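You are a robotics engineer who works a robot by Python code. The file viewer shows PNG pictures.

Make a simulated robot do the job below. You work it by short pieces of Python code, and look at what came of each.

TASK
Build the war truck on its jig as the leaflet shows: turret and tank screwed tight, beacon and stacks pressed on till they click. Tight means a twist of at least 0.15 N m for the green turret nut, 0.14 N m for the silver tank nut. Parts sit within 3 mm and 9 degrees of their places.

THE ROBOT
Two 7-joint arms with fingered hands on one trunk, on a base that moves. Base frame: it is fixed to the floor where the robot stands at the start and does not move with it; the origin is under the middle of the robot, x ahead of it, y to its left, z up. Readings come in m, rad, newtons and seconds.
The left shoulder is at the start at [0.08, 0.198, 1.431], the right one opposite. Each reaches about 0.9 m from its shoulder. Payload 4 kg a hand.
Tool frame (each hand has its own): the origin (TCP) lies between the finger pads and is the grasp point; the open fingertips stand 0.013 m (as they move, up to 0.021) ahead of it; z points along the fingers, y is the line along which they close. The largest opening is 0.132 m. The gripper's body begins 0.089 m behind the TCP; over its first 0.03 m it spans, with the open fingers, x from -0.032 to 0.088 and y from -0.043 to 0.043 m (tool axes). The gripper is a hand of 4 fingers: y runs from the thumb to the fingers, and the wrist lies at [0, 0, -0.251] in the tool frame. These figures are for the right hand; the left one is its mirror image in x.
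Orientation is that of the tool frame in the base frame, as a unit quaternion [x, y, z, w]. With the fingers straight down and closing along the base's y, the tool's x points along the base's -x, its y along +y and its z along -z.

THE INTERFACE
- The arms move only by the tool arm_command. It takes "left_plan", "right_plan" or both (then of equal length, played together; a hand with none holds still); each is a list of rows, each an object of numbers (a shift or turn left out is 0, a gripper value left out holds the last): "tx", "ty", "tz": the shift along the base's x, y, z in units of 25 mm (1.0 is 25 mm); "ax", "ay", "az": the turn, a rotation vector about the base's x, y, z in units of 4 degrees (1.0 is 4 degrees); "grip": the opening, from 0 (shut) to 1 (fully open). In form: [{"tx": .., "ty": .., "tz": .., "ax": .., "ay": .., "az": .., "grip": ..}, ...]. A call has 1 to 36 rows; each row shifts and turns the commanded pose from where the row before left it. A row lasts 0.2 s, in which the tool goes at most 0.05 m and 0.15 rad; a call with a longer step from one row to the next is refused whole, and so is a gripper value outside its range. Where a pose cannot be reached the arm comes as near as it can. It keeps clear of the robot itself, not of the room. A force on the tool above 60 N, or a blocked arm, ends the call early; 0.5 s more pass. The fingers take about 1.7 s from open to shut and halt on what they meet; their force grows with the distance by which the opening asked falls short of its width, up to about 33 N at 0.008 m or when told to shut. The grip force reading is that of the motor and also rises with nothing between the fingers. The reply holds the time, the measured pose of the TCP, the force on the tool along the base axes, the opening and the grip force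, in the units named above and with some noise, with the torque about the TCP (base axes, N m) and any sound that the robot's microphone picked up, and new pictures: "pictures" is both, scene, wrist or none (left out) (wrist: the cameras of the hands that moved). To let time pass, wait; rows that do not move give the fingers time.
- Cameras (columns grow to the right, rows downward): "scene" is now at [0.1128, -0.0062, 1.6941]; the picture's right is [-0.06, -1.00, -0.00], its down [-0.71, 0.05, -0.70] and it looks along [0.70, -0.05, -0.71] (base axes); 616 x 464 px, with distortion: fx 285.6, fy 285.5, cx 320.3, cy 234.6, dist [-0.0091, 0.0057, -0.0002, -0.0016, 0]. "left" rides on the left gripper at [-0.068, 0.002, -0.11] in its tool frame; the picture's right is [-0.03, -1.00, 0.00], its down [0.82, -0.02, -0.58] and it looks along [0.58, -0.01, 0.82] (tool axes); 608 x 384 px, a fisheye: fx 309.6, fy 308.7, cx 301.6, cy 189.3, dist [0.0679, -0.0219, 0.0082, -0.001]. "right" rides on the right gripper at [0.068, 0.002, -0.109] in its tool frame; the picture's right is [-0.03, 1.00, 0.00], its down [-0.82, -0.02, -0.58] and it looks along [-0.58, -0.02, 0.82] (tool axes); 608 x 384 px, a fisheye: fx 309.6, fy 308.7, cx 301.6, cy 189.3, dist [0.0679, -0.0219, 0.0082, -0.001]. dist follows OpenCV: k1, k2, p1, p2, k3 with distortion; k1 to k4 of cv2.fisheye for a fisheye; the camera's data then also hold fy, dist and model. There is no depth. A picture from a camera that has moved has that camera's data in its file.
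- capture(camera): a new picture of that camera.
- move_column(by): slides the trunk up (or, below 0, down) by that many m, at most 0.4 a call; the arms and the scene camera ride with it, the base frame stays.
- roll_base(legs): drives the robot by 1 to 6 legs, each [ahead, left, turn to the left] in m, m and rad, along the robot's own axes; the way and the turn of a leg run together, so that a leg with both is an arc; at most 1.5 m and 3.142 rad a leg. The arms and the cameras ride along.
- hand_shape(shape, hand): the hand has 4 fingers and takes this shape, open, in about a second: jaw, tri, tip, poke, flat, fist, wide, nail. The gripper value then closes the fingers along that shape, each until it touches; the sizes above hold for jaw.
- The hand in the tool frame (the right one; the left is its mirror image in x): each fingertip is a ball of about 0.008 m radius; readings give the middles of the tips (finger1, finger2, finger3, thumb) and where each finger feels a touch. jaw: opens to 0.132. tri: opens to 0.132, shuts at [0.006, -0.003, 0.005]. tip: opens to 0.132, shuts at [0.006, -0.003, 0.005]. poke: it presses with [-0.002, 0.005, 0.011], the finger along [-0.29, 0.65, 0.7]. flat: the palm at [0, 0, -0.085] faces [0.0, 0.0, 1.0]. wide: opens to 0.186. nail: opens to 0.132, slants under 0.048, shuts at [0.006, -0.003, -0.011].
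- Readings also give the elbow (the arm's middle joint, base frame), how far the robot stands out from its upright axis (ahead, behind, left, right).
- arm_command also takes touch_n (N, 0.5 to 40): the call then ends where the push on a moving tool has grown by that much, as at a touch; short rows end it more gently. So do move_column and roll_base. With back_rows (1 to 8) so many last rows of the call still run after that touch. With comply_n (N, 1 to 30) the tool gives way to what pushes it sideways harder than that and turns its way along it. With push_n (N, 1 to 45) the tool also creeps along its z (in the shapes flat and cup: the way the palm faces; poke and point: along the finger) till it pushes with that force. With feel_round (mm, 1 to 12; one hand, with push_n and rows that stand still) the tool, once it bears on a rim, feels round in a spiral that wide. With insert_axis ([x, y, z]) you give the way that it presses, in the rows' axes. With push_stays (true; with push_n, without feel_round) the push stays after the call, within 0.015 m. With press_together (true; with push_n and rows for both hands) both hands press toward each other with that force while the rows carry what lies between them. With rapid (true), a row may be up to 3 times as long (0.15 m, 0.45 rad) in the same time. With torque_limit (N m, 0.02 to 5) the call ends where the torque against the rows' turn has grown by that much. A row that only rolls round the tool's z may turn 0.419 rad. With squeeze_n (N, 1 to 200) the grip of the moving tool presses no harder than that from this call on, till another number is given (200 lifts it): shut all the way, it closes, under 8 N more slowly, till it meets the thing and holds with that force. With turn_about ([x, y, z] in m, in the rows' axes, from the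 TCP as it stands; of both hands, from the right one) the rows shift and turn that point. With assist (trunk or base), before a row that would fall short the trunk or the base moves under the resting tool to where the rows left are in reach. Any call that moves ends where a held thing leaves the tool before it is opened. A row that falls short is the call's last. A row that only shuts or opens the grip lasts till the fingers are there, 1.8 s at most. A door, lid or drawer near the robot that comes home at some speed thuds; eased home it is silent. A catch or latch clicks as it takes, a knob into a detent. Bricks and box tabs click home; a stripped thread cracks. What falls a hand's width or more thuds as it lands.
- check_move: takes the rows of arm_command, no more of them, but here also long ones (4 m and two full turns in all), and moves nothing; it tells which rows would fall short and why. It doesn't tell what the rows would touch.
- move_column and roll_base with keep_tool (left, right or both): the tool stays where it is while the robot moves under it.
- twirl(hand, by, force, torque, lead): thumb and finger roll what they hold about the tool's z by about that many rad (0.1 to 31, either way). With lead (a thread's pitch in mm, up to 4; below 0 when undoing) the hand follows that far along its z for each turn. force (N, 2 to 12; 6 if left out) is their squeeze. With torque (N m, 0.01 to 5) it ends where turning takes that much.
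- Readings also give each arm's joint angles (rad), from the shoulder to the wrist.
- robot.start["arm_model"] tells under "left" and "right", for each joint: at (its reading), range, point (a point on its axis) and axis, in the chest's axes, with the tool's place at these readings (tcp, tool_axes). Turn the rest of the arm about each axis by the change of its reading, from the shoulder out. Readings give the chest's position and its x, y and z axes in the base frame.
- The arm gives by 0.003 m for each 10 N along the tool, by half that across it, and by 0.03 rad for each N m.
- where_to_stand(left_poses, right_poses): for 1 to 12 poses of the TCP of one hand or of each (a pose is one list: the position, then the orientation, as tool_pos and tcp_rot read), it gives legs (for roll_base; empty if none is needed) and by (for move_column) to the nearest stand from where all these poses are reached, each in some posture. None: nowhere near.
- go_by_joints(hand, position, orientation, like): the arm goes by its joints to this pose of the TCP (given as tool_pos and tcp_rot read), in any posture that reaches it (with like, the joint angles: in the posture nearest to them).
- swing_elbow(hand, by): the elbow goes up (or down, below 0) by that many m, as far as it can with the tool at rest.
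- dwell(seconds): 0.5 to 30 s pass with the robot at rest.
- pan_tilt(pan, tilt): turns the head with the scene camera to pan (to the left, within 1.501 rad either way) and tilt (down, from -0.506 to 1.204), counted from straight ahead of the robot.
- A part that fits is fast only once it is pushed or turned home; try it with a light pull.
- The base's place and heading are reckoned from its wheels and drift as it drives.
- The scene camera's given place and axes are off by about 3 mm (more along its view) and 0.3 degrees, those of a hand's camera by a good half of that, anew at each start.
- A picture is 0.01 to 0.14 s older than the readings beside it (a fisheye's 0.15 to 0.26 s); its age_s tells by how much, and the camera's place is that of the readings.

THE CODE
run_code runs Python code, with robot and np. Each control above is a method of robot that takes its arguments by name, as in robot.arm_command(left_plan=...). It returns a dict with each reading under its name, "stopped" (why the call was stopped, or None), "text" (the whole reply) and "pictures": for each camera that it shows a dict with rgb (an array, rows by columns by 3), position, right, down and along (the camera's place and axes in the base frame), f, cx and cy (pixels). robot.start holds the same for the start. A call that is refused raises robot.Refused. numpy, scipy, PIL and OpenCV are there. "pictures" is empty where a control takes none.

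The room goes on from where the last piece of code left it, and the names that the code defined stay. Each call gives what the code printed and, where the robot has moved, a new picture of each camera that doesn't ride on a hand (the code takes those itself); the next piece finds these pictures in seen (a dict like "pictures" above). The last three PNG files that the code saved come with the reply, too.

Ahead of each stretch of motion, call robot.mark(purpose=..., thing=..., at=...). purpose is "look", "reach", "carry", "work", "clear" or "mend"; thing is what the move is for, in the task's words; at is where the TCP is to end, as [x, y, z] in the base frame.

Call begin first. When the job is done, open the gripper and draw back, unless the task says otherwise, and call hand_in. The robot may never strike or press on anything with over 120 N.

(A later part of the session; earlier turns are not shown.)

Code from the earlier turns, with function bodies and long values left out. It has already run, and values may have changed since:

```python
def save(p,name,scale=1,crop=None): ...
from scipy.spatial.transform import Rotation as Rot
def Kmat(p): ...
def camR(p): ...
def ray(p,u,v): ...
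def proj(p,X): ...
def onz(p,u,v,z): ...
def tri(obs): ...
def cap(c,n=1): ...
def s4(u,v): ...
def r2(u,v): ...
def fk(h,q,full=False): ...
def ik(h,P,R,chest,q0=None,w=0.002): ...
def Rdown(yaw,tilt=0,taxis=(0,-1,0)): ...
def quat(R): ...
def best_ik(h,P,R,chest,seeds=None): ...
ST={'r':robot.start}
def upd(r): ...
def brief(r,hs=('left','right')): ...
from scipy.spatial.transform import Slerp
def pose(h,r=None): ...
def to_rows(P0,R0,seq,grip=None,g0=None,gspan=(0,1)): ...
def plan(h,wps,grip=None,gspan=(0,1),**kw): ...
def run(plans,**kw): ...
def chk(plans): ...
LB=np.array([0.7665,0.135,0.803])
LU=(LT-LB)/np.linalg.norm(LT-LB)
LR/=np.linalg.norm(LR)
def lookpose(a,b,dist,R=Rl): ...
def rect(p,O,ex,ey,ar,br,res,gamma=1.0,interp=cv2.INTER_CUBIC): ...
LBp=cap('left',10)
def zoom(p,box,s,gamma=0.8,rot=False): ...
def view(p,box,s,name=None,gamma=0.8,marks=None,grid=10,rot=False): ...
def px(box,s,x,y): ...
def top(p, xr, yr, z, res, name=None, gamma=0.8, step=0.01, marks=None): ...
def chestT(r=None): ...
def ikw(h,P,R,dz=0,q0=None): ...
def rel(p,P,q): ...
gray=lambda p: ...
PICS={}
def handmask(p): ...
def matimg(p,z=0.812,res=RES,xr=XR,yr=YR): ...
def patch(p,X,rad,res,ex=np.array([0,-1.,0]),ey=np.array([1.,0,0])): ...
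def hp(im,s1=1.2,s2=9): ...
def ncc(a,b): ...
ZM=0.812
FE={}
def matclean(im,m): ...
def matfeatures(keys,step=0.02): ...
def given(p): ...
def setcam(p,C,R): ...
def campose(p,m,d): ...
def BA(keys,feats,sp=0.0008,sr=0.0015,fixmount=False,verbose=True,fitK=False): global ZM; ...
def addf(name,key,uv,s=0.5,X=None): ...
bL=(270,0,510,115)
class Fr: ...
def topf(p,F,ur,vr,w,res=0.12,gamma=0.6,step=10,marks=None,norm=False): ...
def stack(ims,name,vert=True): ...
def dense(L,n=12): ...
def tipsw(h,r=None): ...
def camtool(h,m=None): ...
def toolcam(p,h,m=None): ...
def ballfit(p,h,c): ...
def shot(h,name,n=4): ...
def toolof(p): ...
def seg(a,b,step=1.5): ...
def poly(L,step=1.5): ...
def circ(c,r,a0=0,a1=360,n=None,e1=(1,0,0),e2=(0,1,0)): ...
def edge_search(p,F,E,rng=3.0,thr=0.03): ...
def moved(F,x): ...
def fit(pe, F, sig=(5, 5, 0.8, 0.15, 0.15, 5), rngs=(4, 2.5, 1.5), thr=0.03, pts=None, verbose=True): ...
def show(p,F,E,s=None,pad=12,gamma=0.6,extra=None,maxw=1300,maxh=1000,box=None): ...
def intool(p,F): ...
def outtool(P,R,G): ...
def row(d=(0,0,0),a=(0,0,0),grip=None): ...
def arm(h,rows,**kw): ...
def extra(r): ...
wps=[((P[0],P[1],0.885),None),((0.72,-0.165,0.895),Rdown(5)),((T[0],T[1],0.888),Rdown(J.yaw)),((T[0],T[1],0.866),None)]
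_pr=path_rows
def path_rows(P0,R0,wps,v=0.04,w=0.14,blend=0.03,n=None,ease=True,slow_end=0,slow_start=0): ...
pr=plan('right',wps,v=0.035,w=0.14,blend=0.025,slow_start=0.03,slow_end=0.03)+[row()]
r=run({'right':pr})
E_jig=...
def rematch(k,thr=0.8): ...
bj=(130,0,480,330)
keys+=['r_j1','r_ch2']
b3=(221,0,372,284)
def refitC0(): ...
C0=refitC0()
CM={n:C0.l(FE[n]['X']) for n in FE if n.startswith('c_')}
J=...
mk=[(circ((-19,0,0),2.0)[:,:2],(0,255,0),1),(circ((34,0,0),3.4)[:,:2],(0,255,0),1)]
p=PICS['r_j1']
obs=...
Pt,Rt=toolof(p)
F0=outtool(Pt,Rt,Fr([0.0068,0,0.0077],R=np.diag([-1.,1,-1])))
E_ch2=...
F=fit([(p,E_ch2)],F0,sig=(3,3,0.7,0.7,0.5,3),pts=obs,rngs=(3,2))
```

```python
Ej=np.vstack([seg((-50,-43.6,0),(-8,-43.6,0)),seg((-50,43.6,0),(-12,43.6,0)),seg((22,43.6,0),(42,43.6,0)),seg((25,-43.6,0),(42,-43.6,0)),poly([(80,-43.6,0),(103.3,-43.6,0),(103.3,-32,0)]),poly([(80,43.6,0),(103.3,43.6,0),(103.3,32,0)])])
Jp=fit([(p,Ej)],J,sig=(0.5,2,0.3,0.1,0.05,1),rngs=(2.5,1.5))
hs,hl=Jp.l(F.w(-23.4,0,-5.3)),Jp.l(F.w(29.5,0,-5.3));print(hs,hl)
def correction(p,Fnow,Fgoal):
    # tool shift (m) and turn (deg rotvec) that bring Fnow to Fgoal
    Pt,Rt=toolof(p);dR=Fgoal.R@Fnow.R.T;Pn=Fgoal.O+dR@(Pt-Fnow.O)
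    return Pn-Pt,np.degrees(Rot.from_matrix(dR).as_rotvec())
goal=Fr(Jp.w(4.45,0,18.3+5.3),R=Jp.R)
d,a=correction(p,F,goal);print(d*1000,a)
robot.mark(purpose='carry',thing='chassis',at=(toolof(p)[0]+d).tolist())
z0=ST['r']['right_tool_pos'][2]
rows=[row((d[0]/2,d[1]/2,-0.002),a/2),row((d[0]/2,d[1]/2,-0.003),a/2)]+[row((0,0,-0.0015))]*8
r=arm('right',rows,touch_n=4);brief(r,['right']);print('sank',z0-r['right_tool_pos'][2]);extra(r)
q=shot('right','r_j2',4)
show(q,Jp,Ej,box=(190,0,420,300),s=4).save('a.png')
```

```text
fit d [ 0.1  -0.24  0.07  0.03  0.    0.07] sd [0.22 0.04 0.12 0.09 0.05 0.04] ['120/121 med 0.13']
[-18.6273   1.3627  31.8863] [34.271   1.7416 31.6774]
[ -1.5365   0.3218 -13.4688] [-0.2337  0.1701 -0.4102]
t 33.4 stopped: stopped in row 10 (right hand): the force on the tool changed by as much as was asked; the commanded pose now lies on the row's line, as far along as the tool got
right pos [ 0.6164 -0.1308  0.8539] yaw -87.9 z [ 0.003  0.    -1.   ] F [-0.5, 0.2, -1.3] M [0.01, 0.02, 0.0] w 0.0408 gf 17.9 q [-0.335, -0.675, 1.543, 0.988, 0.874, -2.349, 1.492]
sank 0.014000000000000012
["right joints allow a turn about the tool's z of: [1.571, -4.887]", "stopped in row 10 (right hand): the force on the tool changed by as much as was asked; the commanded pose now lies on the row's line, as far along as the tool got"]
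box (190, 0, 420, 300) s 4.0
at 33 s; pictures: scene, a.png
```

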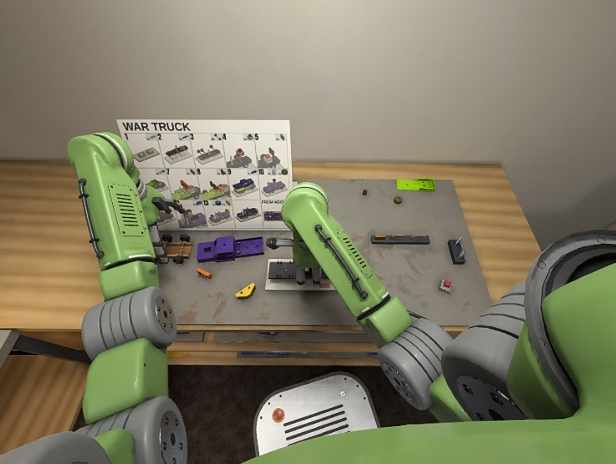

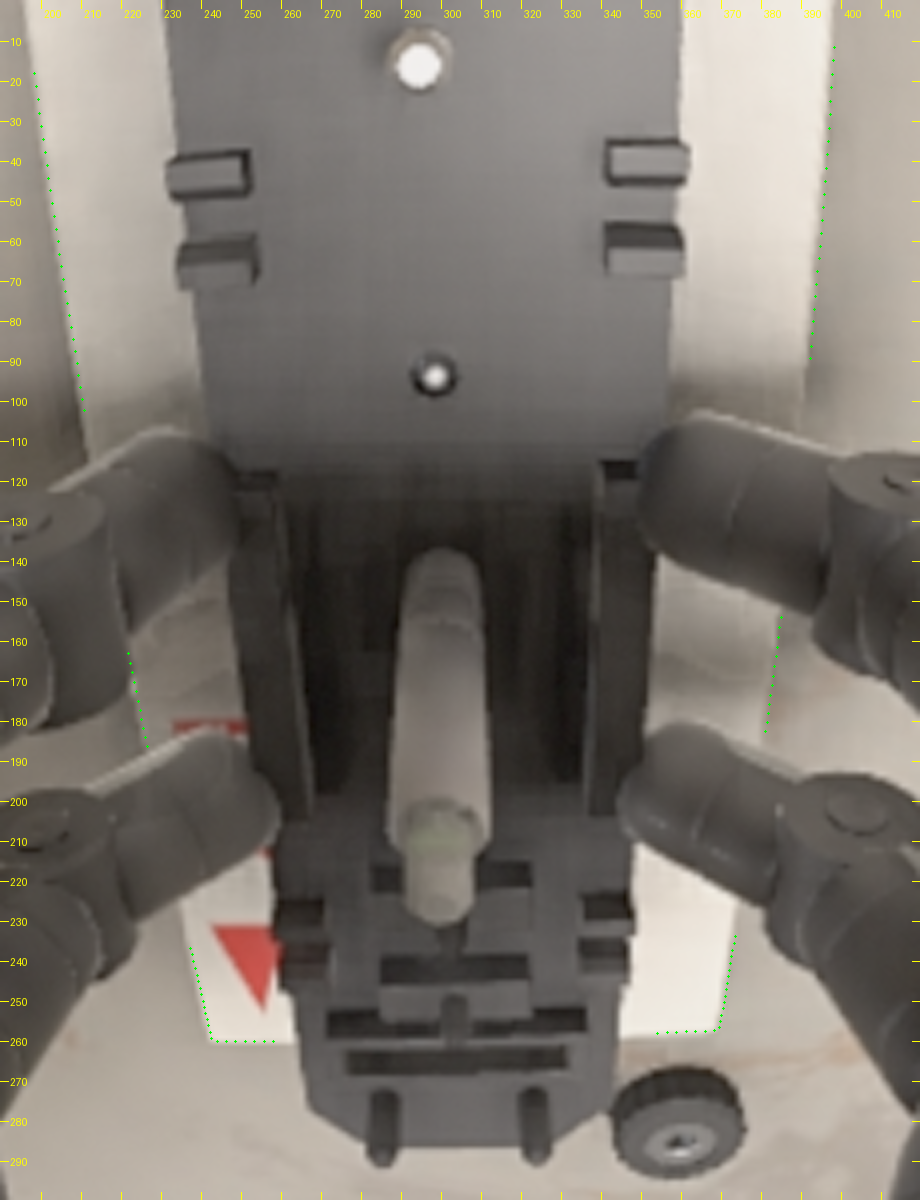

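```python
S3=cap('scene',6)
Xe=tri([(PICS['R1'],370/2,27/2),(PICS['L1'],1141/2,322/2)]);print('engine top',Xe)
P,R=pose('right')
robot.mark(purpose='clear',thing='chassis',at=[0.60,-0.475,0.905])
rows=[row(grip=0.066/0.132)]
pr=plan('right',[((P[0],P[1]-0.005,0.915),None),((0.605,-0.475,0.905),Rdown(-60))],blend=0.03,slow_start=0.02)+[row()]
chk({'right':rows+pr})
r=run({'right':rows+pr});brief(r,['right'])
robot.mark(purpose='reach',thing='axle',at=[0.677,0.236,0.84])
r=upd(robot.hand_shape(shape='tip',hand='left'));brief(r,['left']);print(r['left_fingertips'])
p=shot('left','l_ax2',6);q=shot('right','r_en1',6)
view(p,(0,0,608,384),2.2,'a.png',0.7,grid=50);view(q,(0,0,608,384),2.2,'b.png',0.7,grid=50)
```

```text
engine top (array([ 0.5999, -0.4807,  0.8365]), array([0.001, 0.001]))
check 14 rows: right hand would fall short: row 8, 9, 10, 11, 12, 13 (row 8: the arm would meet the robot's body; short by 0.019 m and 0.035 rad; the last pose is in reach with the trunk moved by 0.05 m; with assist the robot looks for a place from which the rows are in reach)
right fingertips at the last pose, as now bent (base frame): [[0.62, -0.445, 0.901], [0.638, -0.476, 0.901], [0.591, -0.503, 0.901], [0.573, -0.472, 0.901]]
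t 36.5 stopped: None
right pos [ 0.6122 -0.2872  0.9098] yaw -75.7 z [ 0.002 -0.001 -1.   ] F [0.5, -0.1, -0.3] M [0.04, -0.01, 0.01] w 0.0651 gf 0.1 q [0.119, -0.935, 1.56, 1.428, 1.26, -2.822, 1.21]
t 37.4 stopped: None
left pos [0.6776 0.2364 0.9037] yaw 92.1 z [ 0.003 -0.003 -1.   ] F [0.3, -0.4, 0.1] M [0.0, -0.04, 0.02] w 0.1317 gf 0.0 q [0.099, 0.239, 0.951, 0.763, 2.122, 2.548, -1.403]
[[-0.0189, 0.0744, 0.0054], [0.0179, 0.0744, 0.0047], [0.0175, -0.0732, 0.005], [-0.0179, -0.0737, 0.0055]]
at 37 s; pictures: scene, a.png, b.png
```

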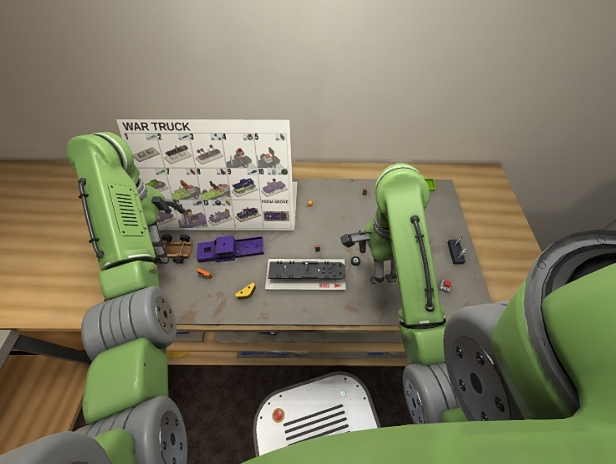

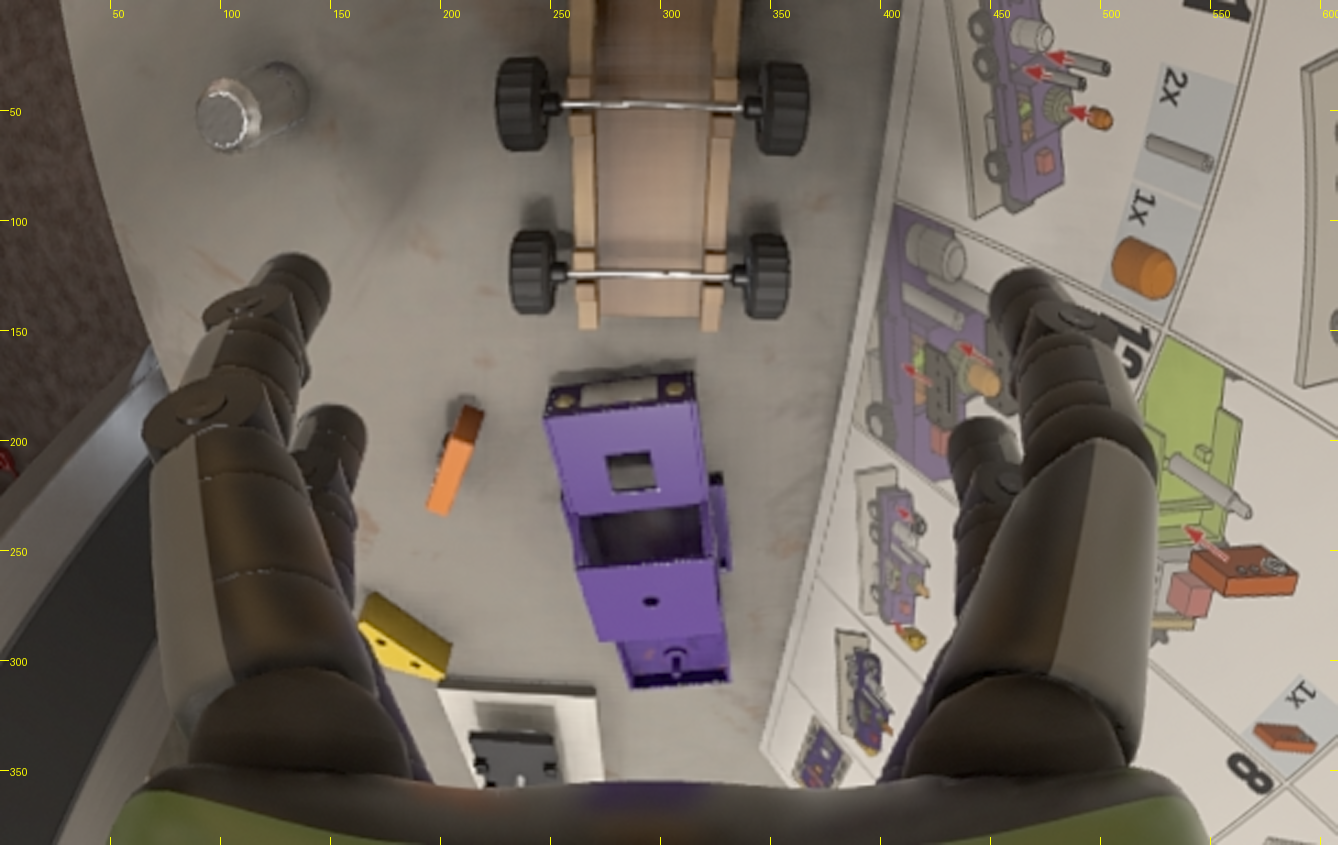

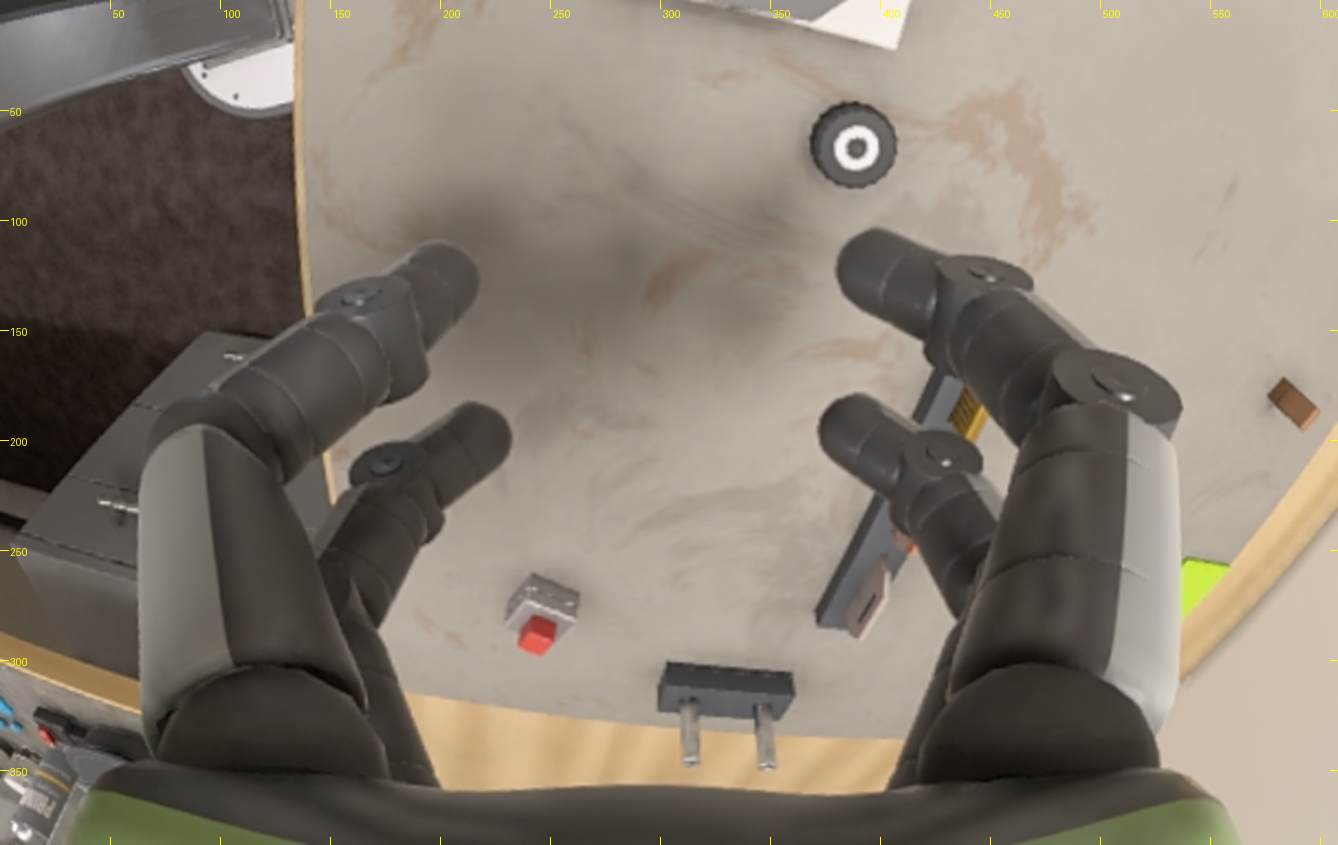

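```python
def go(plans,**kw):
    t=chk(plans)
    if 'every row is in reach' not in t: raise RuntimeError('not in reach')
    return run(plans,**kw)
_chk=chk
def chk(plans):
    import io,contextlib
    with contextlib.redirect_stdout(io.StringIO()): t=_chk(plans)
    if 'every row is in reach' not in t: print('CHECK:',t)
    return t
print(rematch('l_ax2'),rematch('r_en1'),rematch('r_j2'))
keys+=['r_en1']
BA(keys,FE,verbose=False)
ba=(215,15,375,155);bb=(255,0,345,85)
stack([view(PICS['l_ax1'],ba,5.5,None,0.6),view(PICS['l_hi'],bb,7,None,0.6)],'a.png',vert=False)
```

```text
5 33 11
mount L [ 1.  -0.6 -3.1  0.2 -0.8  0.9] sd [0.7 0.9 0.9 1.3 1.3 1.3] 
mount R [ 0.8  0.5  0.9 -4.8 -2.4  0.4] sd [0.5 0.7 0.9 0.9 1.2 1.3] ZM 0.8130 +- 0.0012
at 37 s; pictures: a.png
```

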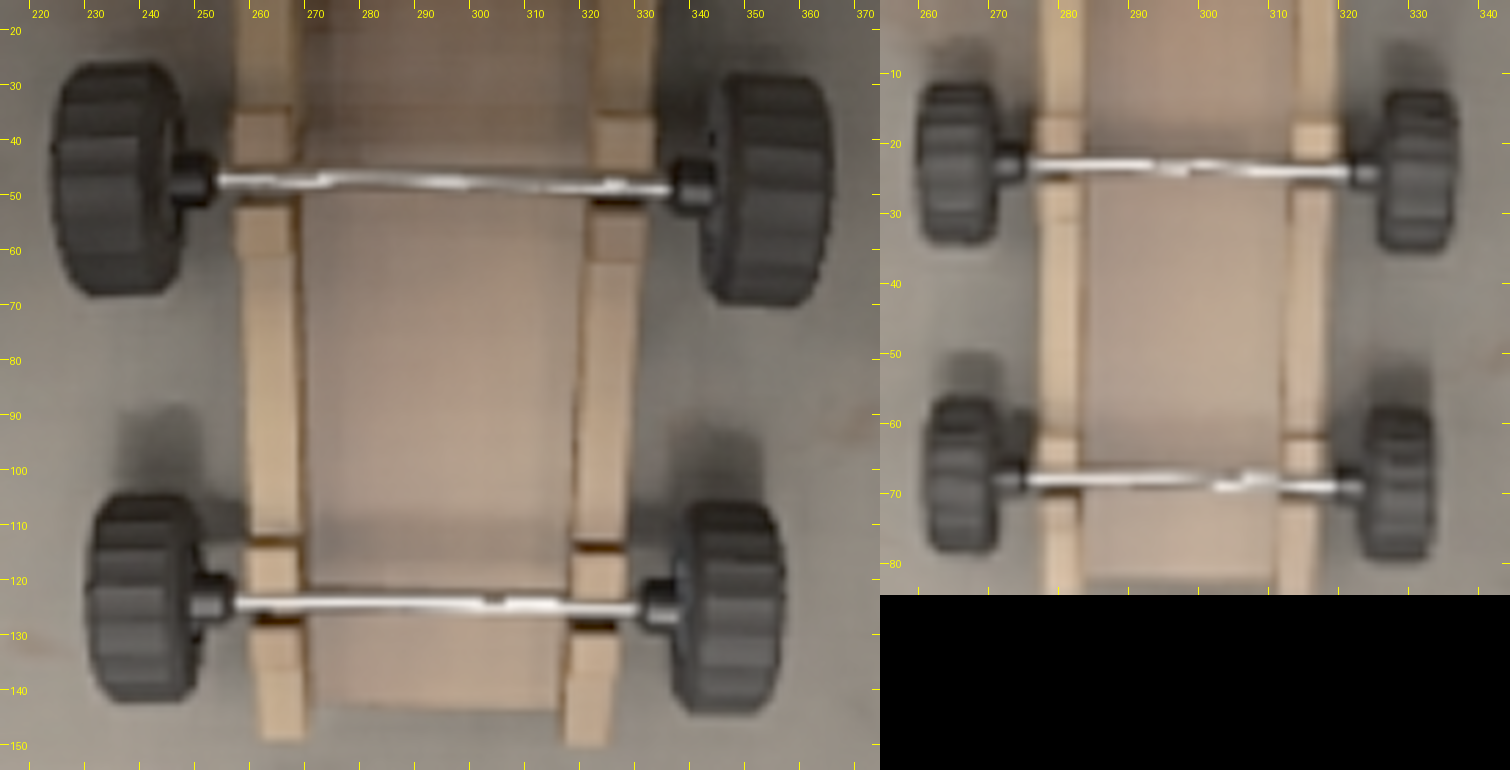

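```python
for n,a,b in [('a1_n',(234,602),(1028,479)),('a1_f',(638,608),(1338,486)),('a2_n',(217,180),(1029,164)),('a2_f',(671,189),(1350,173)),('a1_no',(85,598),(924,476)),('a1_fo',(786,610),(1436,486)),('a2_no',(51,178),(916,163)),('a2_fo',(833,191),(1459,173)),('rack_n',(262,740),None),]:
    if b is None: continue
    addf(n,'l_ax1',px(ba,5.5,*a));addf(n,'l_hi',px(bb,7,b[0]-880,b[1]))
BA(keys,FE,verbose=False)
for n in FE:
    if n[0]=='a': print(n,FE[n]['X'])
for a in ['a1','a2']:
    d=FE[a+'_f']['X']-FE[a+'_n']['X'];print(a,(FE[a+'_f']['X']+FE[a+'_n']['X'])/2,np.linalg.norm(d),np.degrees(np.arctan2(d[1],d[0])),np.linalg.norm(FE[a+'_fo']['X']-FE[a+'_no']['X']))
p=PICS['l_ax1'];X=FE['a1_n']['X']-[0.01,0,0];D=np.linalg.norm(X-p['position'])
print('wheel dia',2*D*np.sin(np.arccos(ray(p,*px(ba,5.5,140,493))@ray(p,*px(ba,5.5,140,703)))/2))
for uv in [(965/2.4,20/2.4),(925/2.4,330/2.4),(880/2.4,600/2.4)]: print('leaflet foot',onz(p,*uv,ZM))
```

```text
mount L [ 1.  -0.5 -3.1  0.2 -0.8  1. ] sd [0.7 0.9 0.9 1.3 1.3 1.3] 
mount R [ 0.8  0.5  0.9 -4.8 -2.4  0.4] sd [0.5 0.7 0.9 0.9 1.2 1.3] ZM 0.8130 +- 0.0012
a1_n [0.6504 0.226  0.8306]
a1_f [0.6985 0.2275 0.8296]
a2_n [0.6488 0.2758 0.8317]
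a2_f [0.6965 0.2777 0.8331]
a1_no [0.6333 0.2268 0.833 ]
a1_fo [0.7149 0.2304 0.8342]
a2_no [0.6318 0.2762 0.8347]
a2_fo [0.7124 0.28   0.8388]
a1 [0.6745 0.2268 0.8301] 0.0481399456906183 1.8089350763506602 0.08171602566154994
a2 [0.6727 0.2768 0.8324] 0.047756780548383636 2.2020262707505287 0.0807964009881513
wheel dia 0.02496421460187251
leaflet foot [0.7375 0.3056 0.813 ]
leaflet foot [0.7423 0.2138 0.813 ]
leaflet foot [0.7502 0.0951 0.813 ]
at 37 s; pictures: none, as the robot has not moved
```

```python
uvb=proj(LBp,LB+(-0.225+412*0.00022)*LR+(0.29-950*0.00022)*LU)[0]
print('leaflet pt',tri([(LBp,*uvb),(PICS['l_ax1'],1243/2.4,291/2.4)]))
uvb=proj(LBp,LB+(-0.225+647*0.00022)*LR+(0.29-768*0.00022)*LU)[0]
print('leaflet pt',tri([(LBp,*uvb),(PICS['l_ax1'],1287/2.4,573/2.4)]))
robot.mark(purpose='reach',thing='axle',at=[0.6745,0.227,0.836])
r=go({'left':plan('left',[((0.6745,0.2295,0.872),Rdown(92))],grip=0.098/0.132,v=0.02)+[row()]});brief(r,['left']);print(r['left_fingertips'])
p=shot('left','l_ax3',4)
view(p,(0,0,608,384),2.2,'a.png',0.7,grid=50)
```

```text
leaflet pt (array([0.7855, 0.2657, 0.8898]), array([0.0003, 0.0003]))
leaflet pt (array([0.8033, 0.2159, 0.922 ]), array([0.0003, 0.0003]))
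t 38.7 stopped: None
left pos [0.6736 0.2295 0.8726] yaw 92.1 z [ 0.003 -0.003 -1.   ] F [1.3, -0.2, 0.9] M [-0.02, 0.0, 0.03] w 0.0954 gf 0.0 q [0.089, 0.213, 0.867, 0.831, 2.189, 2.463, -1.328]
[[-0.018, 0.0561, 0.0053], [0.0177, 0.0555, 0.0051], [0.0181, -0.0564, 0.0047], [-0.0187, -0.0569, 0.0051]]
at 39 s; pictures: scene, a.png
```

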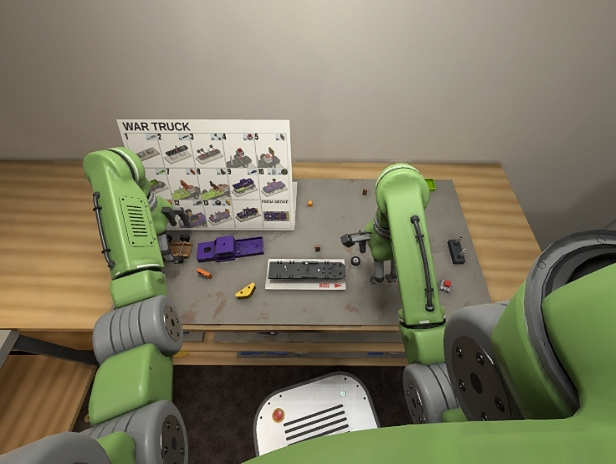

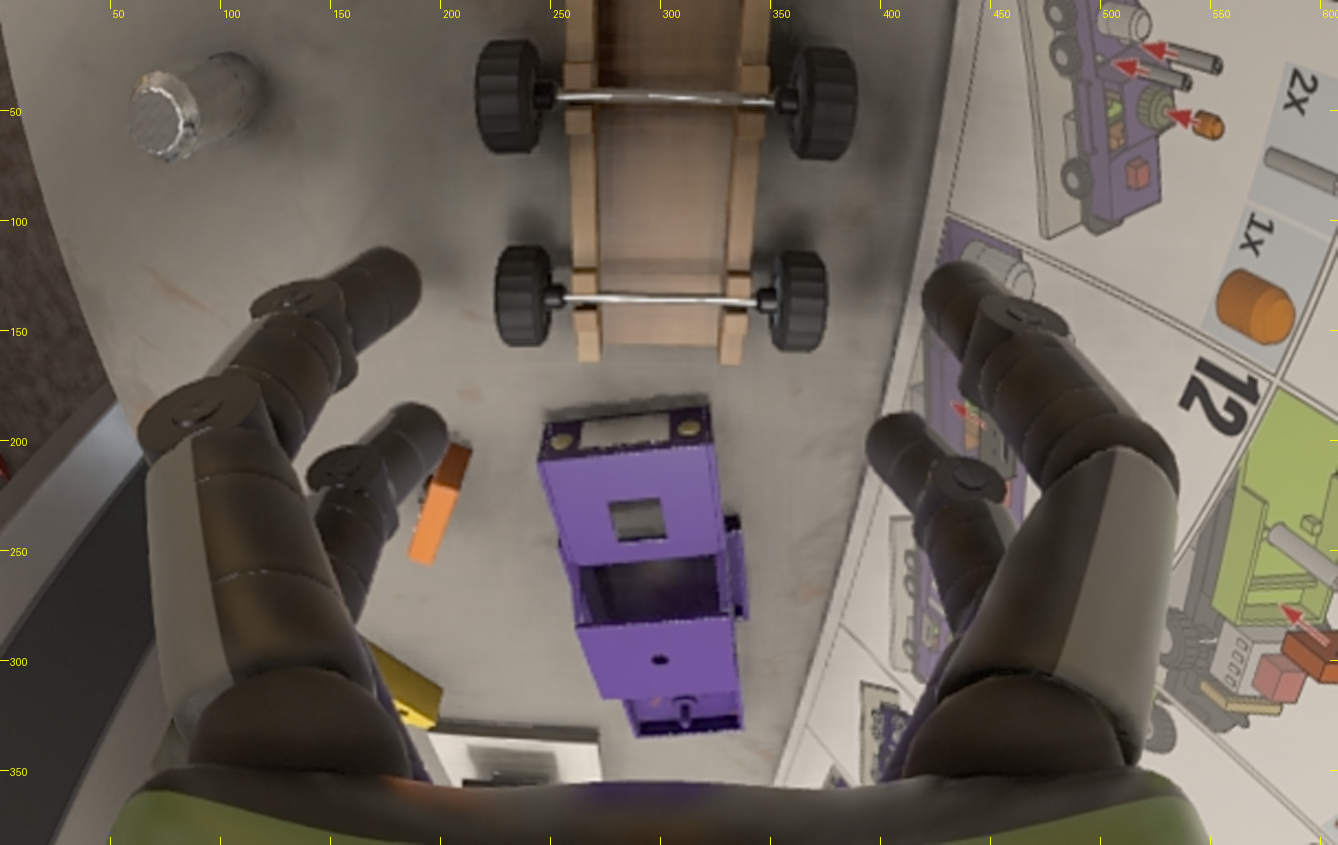

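```python
p=PICS['l_ax3']
for n,a,b,c in [('d_top_n1',(515,487),(472,464),None),('d_top_n2',(497,481),(455,457),None),('d_top_f1',(488,562),(430,565),None),('d_top_f2',(465,556),(408,558),None)]:
    pass
ba3=(170,90,400,270)
view(p,ba3,6,'a.png',0.7)
view(PICS['l_ax1'],(170,140,350,325),5,'b.png',0.7)
```

```text
at 39 s; pictures: a.png, b.png
```

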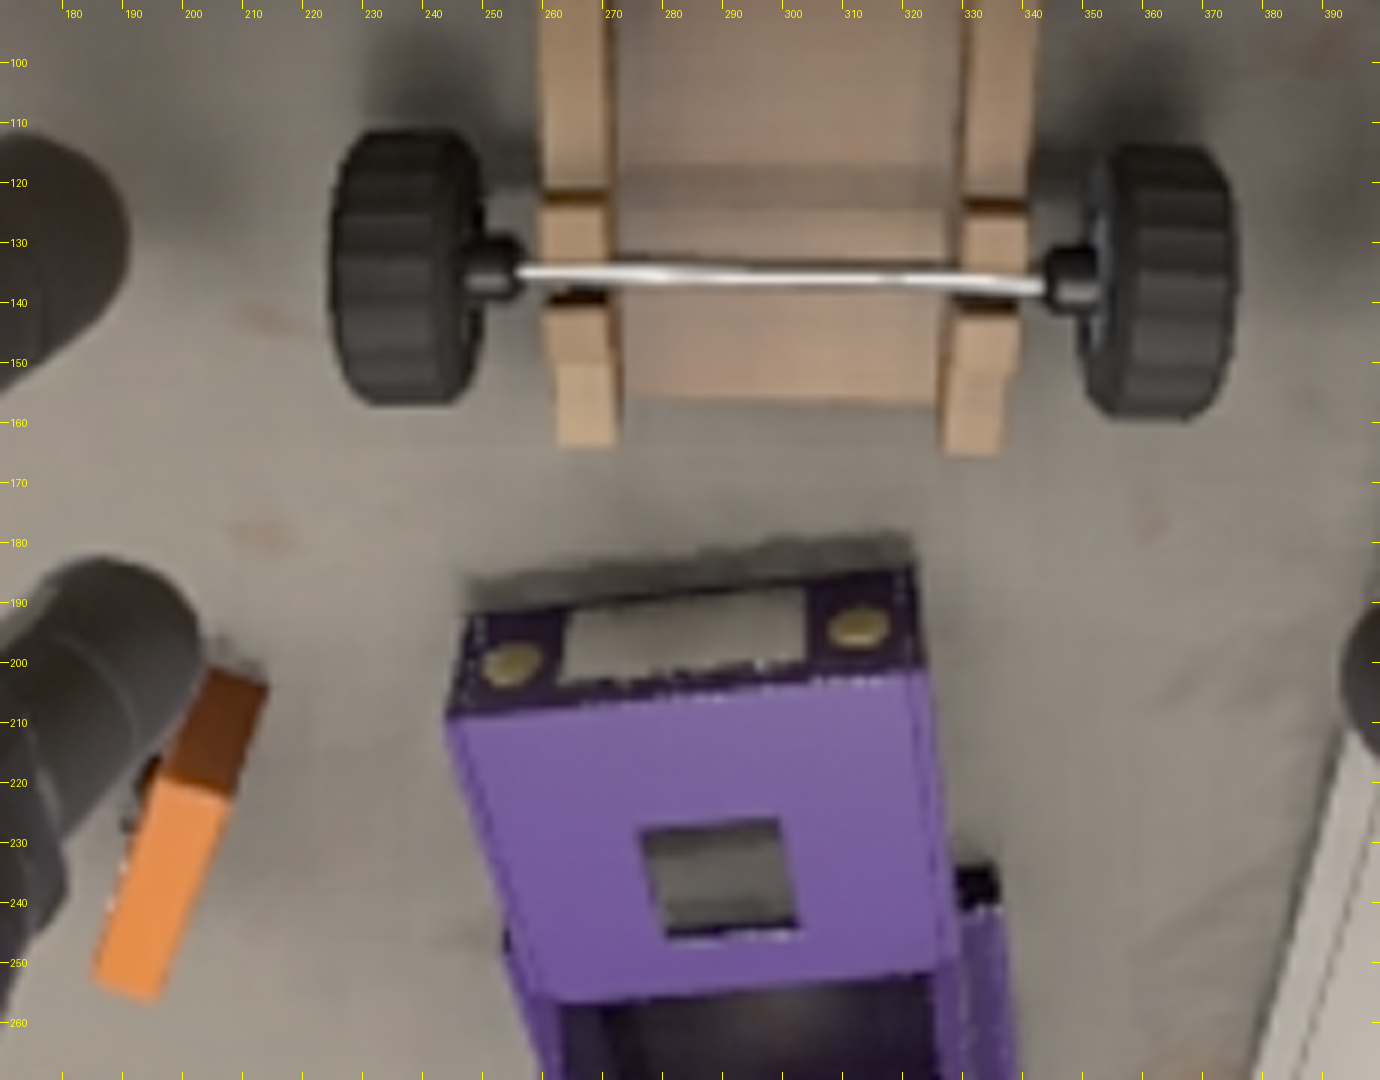

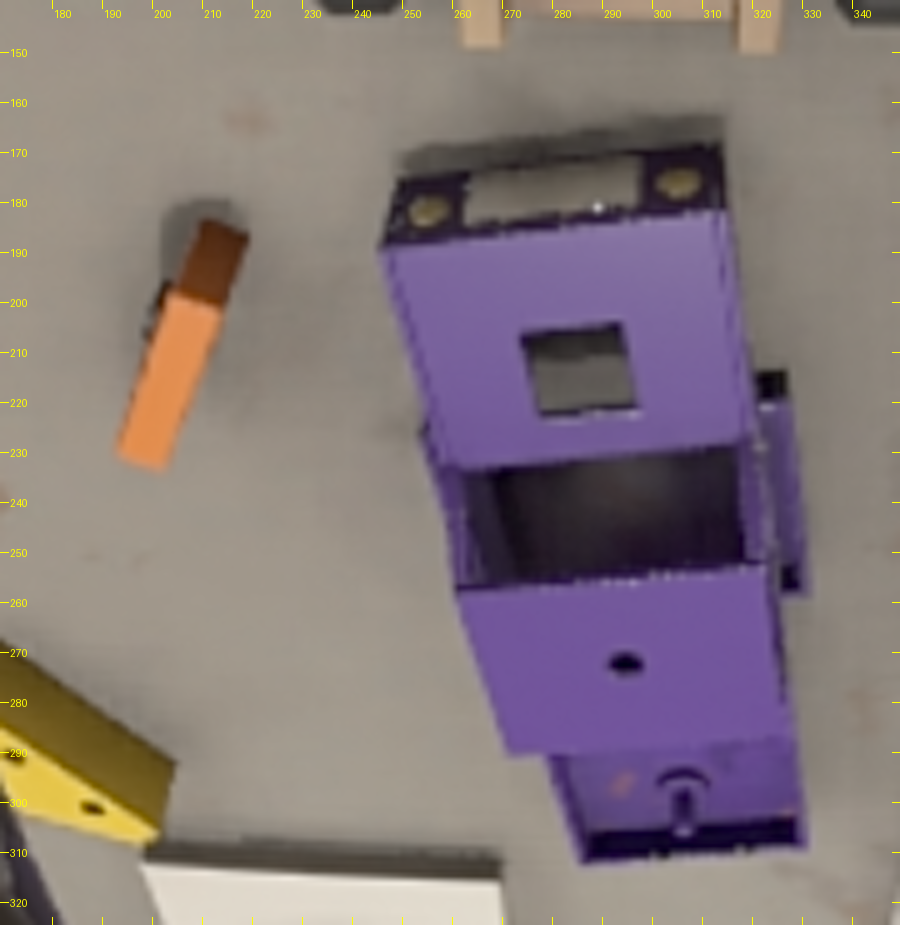

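```python
bx=(170,140,350,325)
for n,a,b in [('b_nose_n',(443,718),(378,246)),('b_nose_f',(927,669),(727,210)),('b_sq1',(639,830),(520,334)),('b_sq2',(779,818),(622,322)),('b_sq3',(800,930),(639,410)),('d_t1',(234,800),(224,308)),('d_t2',(157,779),(169,290)),('d_t3',(156,1002),(166,472)),('d_t4',(92,978),(116,455)),('d_b1',(269,685),(249,235)),('rack_n',(555,446),None),('b_hood_n',(556,1004),(465,471)),('b_nose_fb',(914,565),(722,142)),('b_nose_nb',(467,614),(399,180))]:
    addf(n,'l_ax3',px(ba3,6,*a))
    if b: addf(n,'l_ax1',px(bx,5,*b))
addf('rack_n','l_ax1',px(bx,5,460,47))
addf('a1_n','l_ax3',px(ba3,6,520,269));addf('a1_f','l_ax3',px(ba3,6,1042,282))
for n in ['a1_no','a1_fo','a2_no','a2_fo']: FE.pop(n)
addf('b_roofhole','l_ax1',px(bx,5,626,664));addf('b_roofhole','l_ax3',(660/2.2-.3,660/2.2-.3))
print(rematch('l_ax3'));keys+=['l_ax3']
BA(keys,FE,verbose=False)
for n in FE:
    if n[0] in 'abdr' and n[:3]!='blk': print(n,FE[n]['X'])
print(toolof(PICS['l_ax3'])[0],PICS['l_ax3']['d'])
```

```text
3
mount L [ 1.1 -0.7 -3.2 -0.1 -0.9  0.8] sd [0.6 0.9 0.9 1.3 1.3 1.3] 
mount R [ 0.8  0.5  0.9 -4.8 -2.3  0.2] sd [0.5 0.7 0.9 0.9 1.2 1.3] ZM 0.8130 +- 0.0012
a1_n [0.6497 0.2249 0.8266]
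a1_f [0.6987 0.2268 0.827 ]
a2_n [0.6481 0.2755 0.8277]
a2_f [0.697  0.2772 0.8276]
b_nose_n [0.6416 0.1776 0.8359]
b_nose_f [0.6915 0.1856 0.8339]
b_sq1 [0.6621 0.1595 0.832 ]
b_sq2 [0.6774 0.166  0.836 ]
b_sq3 [0.6809 0.148  0.8352]
d_t1 [0.6184 0.1669 0.8387]
d_t2 [0.6116 0.1725 0.8424]
d_t3 [0.6026 0.1284 0.8351]
d_t4 [0.5934 0.1288 0.8322]
d_b1 [0.6152 0.1599 0.81  ]
rack_n [0.6529 0.2062 0.8274]
b_hood_n [0.6526 0.13   0.8321]
b_nose_fb [0.6917 0.1831 0.8113]
b_nose_nb [0.6406 0.1724 0.8104]
b_roofhole [0.681  0.1082 0.8535]
[0.6742 0.2295 0.8734] [ 0.0005  0.0002  0.0003 -0.0002 -0.0003 -0.0004]
at 39 s; pictures: none, as the robot has not moved
```

```python
EST={h:[pose(h)[0],pose(h)[1],0.001**2] for h in('left','right')}
def setest(p,var=0.0004**2):
    P,R=toolof(p);EST[p['hand']]=[P,R,var]
def track(plans,r):
    for h in('left','right'):
        P,R,var=EST[h];rows=plans.get(h);Pm,Rm=pose(h,r)
        if rows is None:
            if np.linalg.norm(Pm-P)>0.004: EST[h]=[Pm,Rm,0.001**2]
            continue
        d=np.zeros(3);L=0;A=0
        for x in rows:
            s=0.025*np.array([x.get(k,0) for k in('tx','ty','tz')]);d+=s;L+=np.linalg.norm(s)
            a=np.radians(4*np.array([x.get(k,0) for k in('ax','ay','az')]));R=Rot.from_rotvec(a).as_matrix()@R;A+=np.linalg.norm(a)
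        P=P+d;var=var+0.0002**2+(0.004*L)**2+(0.0004*A)**2
        if r['stopped'] or np.linalg.norm(Pm-P)>0.004: EST[h]=[Pm,Rm,0.001**2];continue
        k=var/(var+0.001**2);kr=max(k,0.3)
        R=Rot.from_rotvec(kr*Rot.from_matrix(Rm@R.T).as_rotvec()).as_matrix()@R
        EST[h]=[P+k*(Pm-P),R,var*(1-k)]
def arm(h,rows,**kw):
    r=upd(robot.arm_command(**{h+'_plan':rows},**kw));track({h:rows},r);return r
def run(plans,**kw):
    n=max(len(p) for p in plans.values())
    plans={h:p+[dict(tx=0.)]*(n-len(p)) for h,p in plans.items()}
    k=int(np.ceil(n/36));m=int(np.ceil(n/k))
    for i in range(0,n,m):
        part={h:p[i:i+m] for h,p in plans.items()}
        r=upd(robot.arm_command(**{h+'_plan':p for h,p in part.items()},**kw));track(part,r)
        if r['stopped']: break
    return r
def plan(h,wps,grip=None,gspan=(0,1),**kw):
    P0,R0,_=EST[h]
    return to_rows(P0,R0,path_rows(P0,R0,wps,**kw),grip,gspan=gspan)
def st(h,r=None):
    r=r or ST['r'];P,R=pose(h,r);yaw=np.degrees(np.arctan2(-R[0,1],R[1,1]))
    known=('time','left_','right_','trunk','robot x','stands','chest','head','left joints','right joints')
    print('t',r['time'],h,P,'est',EST[h][0],'yaw %.1f'%yaw,'F',r[h+'_wrist_force'],'M',r[h+'_moment'],'w',r[h+'_gripper_width'],'gf',r[h+'_grip_force'],[l for l in r['text'].split('\n') if not l.startswith(known)],[ (k,r[k]) for k in r if h in k and 'touch' in k])
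setest(PICS['l_ax3'])
AX=[np.array([0.6742,0.2258,0.828]),np.array([0.6725,0.2763,0.828]),np.array([0.6708,0.3268,0.828])]
Rg=Rdown(92.1);Tg=AX[0]-Rg@np.array([-0.018,0,0.005]);print(Tg)
robot.mark(purpose='reach',thing='axle',at=Tg.tolist())
r=go({'left':plan('left',[(Tg+[0,0,0.02],Rg),(Tg,None)],v=0.02,blend=0.012,grip=0.094/0.132)+[row()]});st('left')
p=shot('left','l_ax4',3)
r=arm('left',[row(grip=0.074/0.132),row()],squeeze_n=14);st('left');print(r['left_fingertips'])
q=shot('left','l_ax5',4)
stack([view(p,(130,60,470,230),4,None,0.7),view(q,(130,60,470,230),4,None,0.7)],'a.png')
```

```text
[0.6749 0.2078 0.833 ]
t 39.8 left [0.6753 0.2089 0.8322] est [0.6749 0.208  0.8328] yaw 92.3 F [0.1, -0.5, 0.9] M [-0.02, -0.01, -0.02] w 0.0946 gf 0.0 [] []
t 41.5 left [0.6753 0.2087 0.8325] est [0.675  0.2081 0.8328] yaw 92.1 F [0.2, 0.2, 0.0] M [0.02, -0.01, 0.03] w 0.0696 gf 1.9 [] [('left_touch', [[-0.0176, 0.039, 0.0049], None, None, [-0.0178, -0.0407, 0.0045]])]
[[-0.018, 0.0458, 0.0054], [0.0186, 0.0365, 0.0049], [0.0182, -0.0369, 0.0049], [-0.0182, -0.0475, 0.0053]]
at 42 s; pictures: scene, a.png
```

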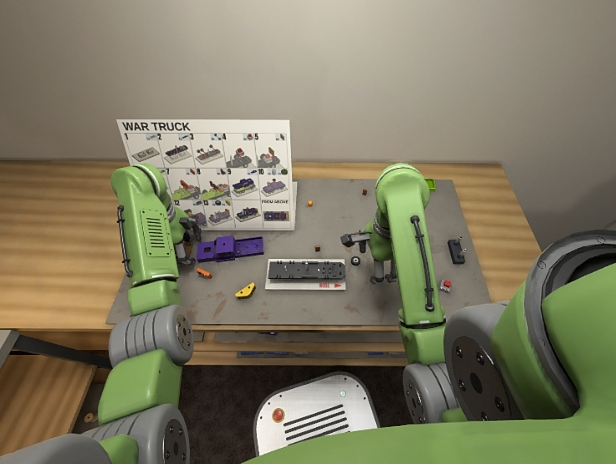

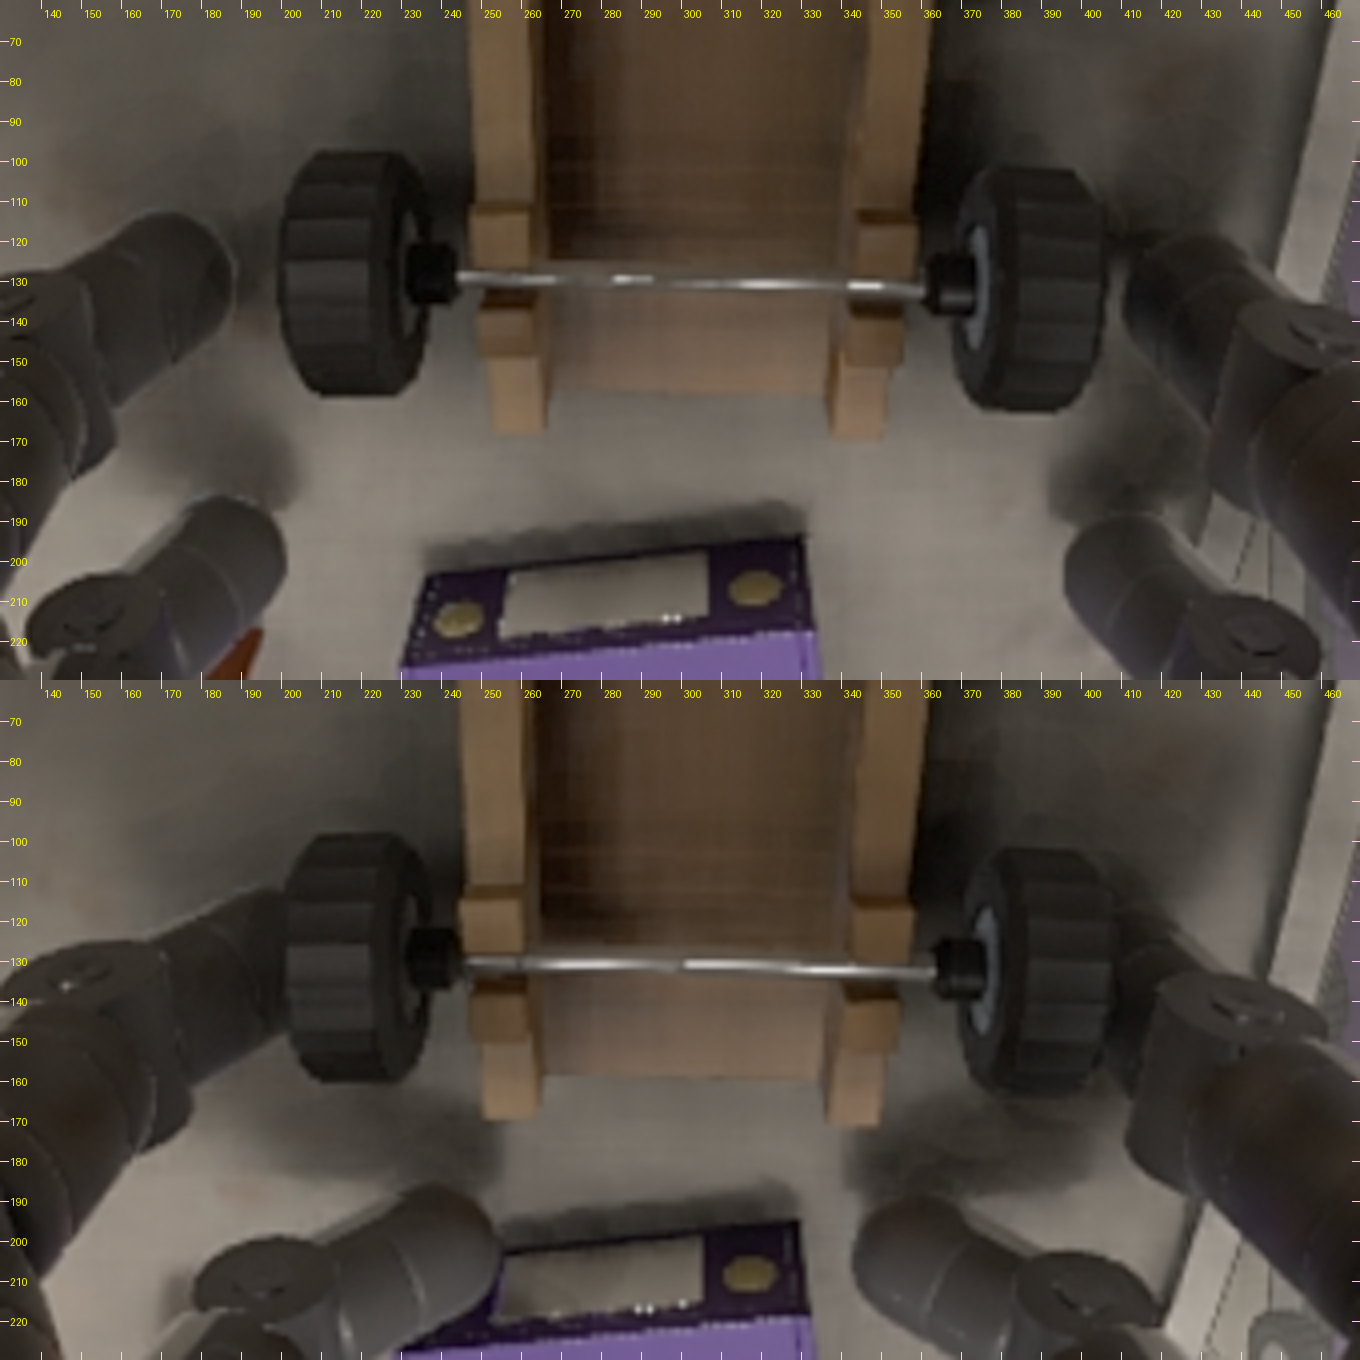

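```python
r=arm('left',[row()]);st('left');print(r['left_fingertips'])
q=shot('left','l_ax5',4)
view(q,(130,60,470,290),4,'a.png',0.7)
```

```text
t 42.2 left [0.6753 0.2087 0.8325] est [0.6751 0.2083 0.8327] yaw 92.1 F [0.4, -0.3, -0.4] M [0.0, 0.01, 0.0] w 0.075 gf 4.2 [] [('left_touch', [[-0.0185, 0.0393, 0.0057], None, None, [-0.0184, -0.0412, 0.0053]])]
[[-0.0182, 0.0455, 0.0044], [0.0179, 0.0433, 0.0046], [0.018, -0.0429, 0.005], [-0.0187, -0.048, 0.0051]]
at 42 s; pictures: scene, a.png
```

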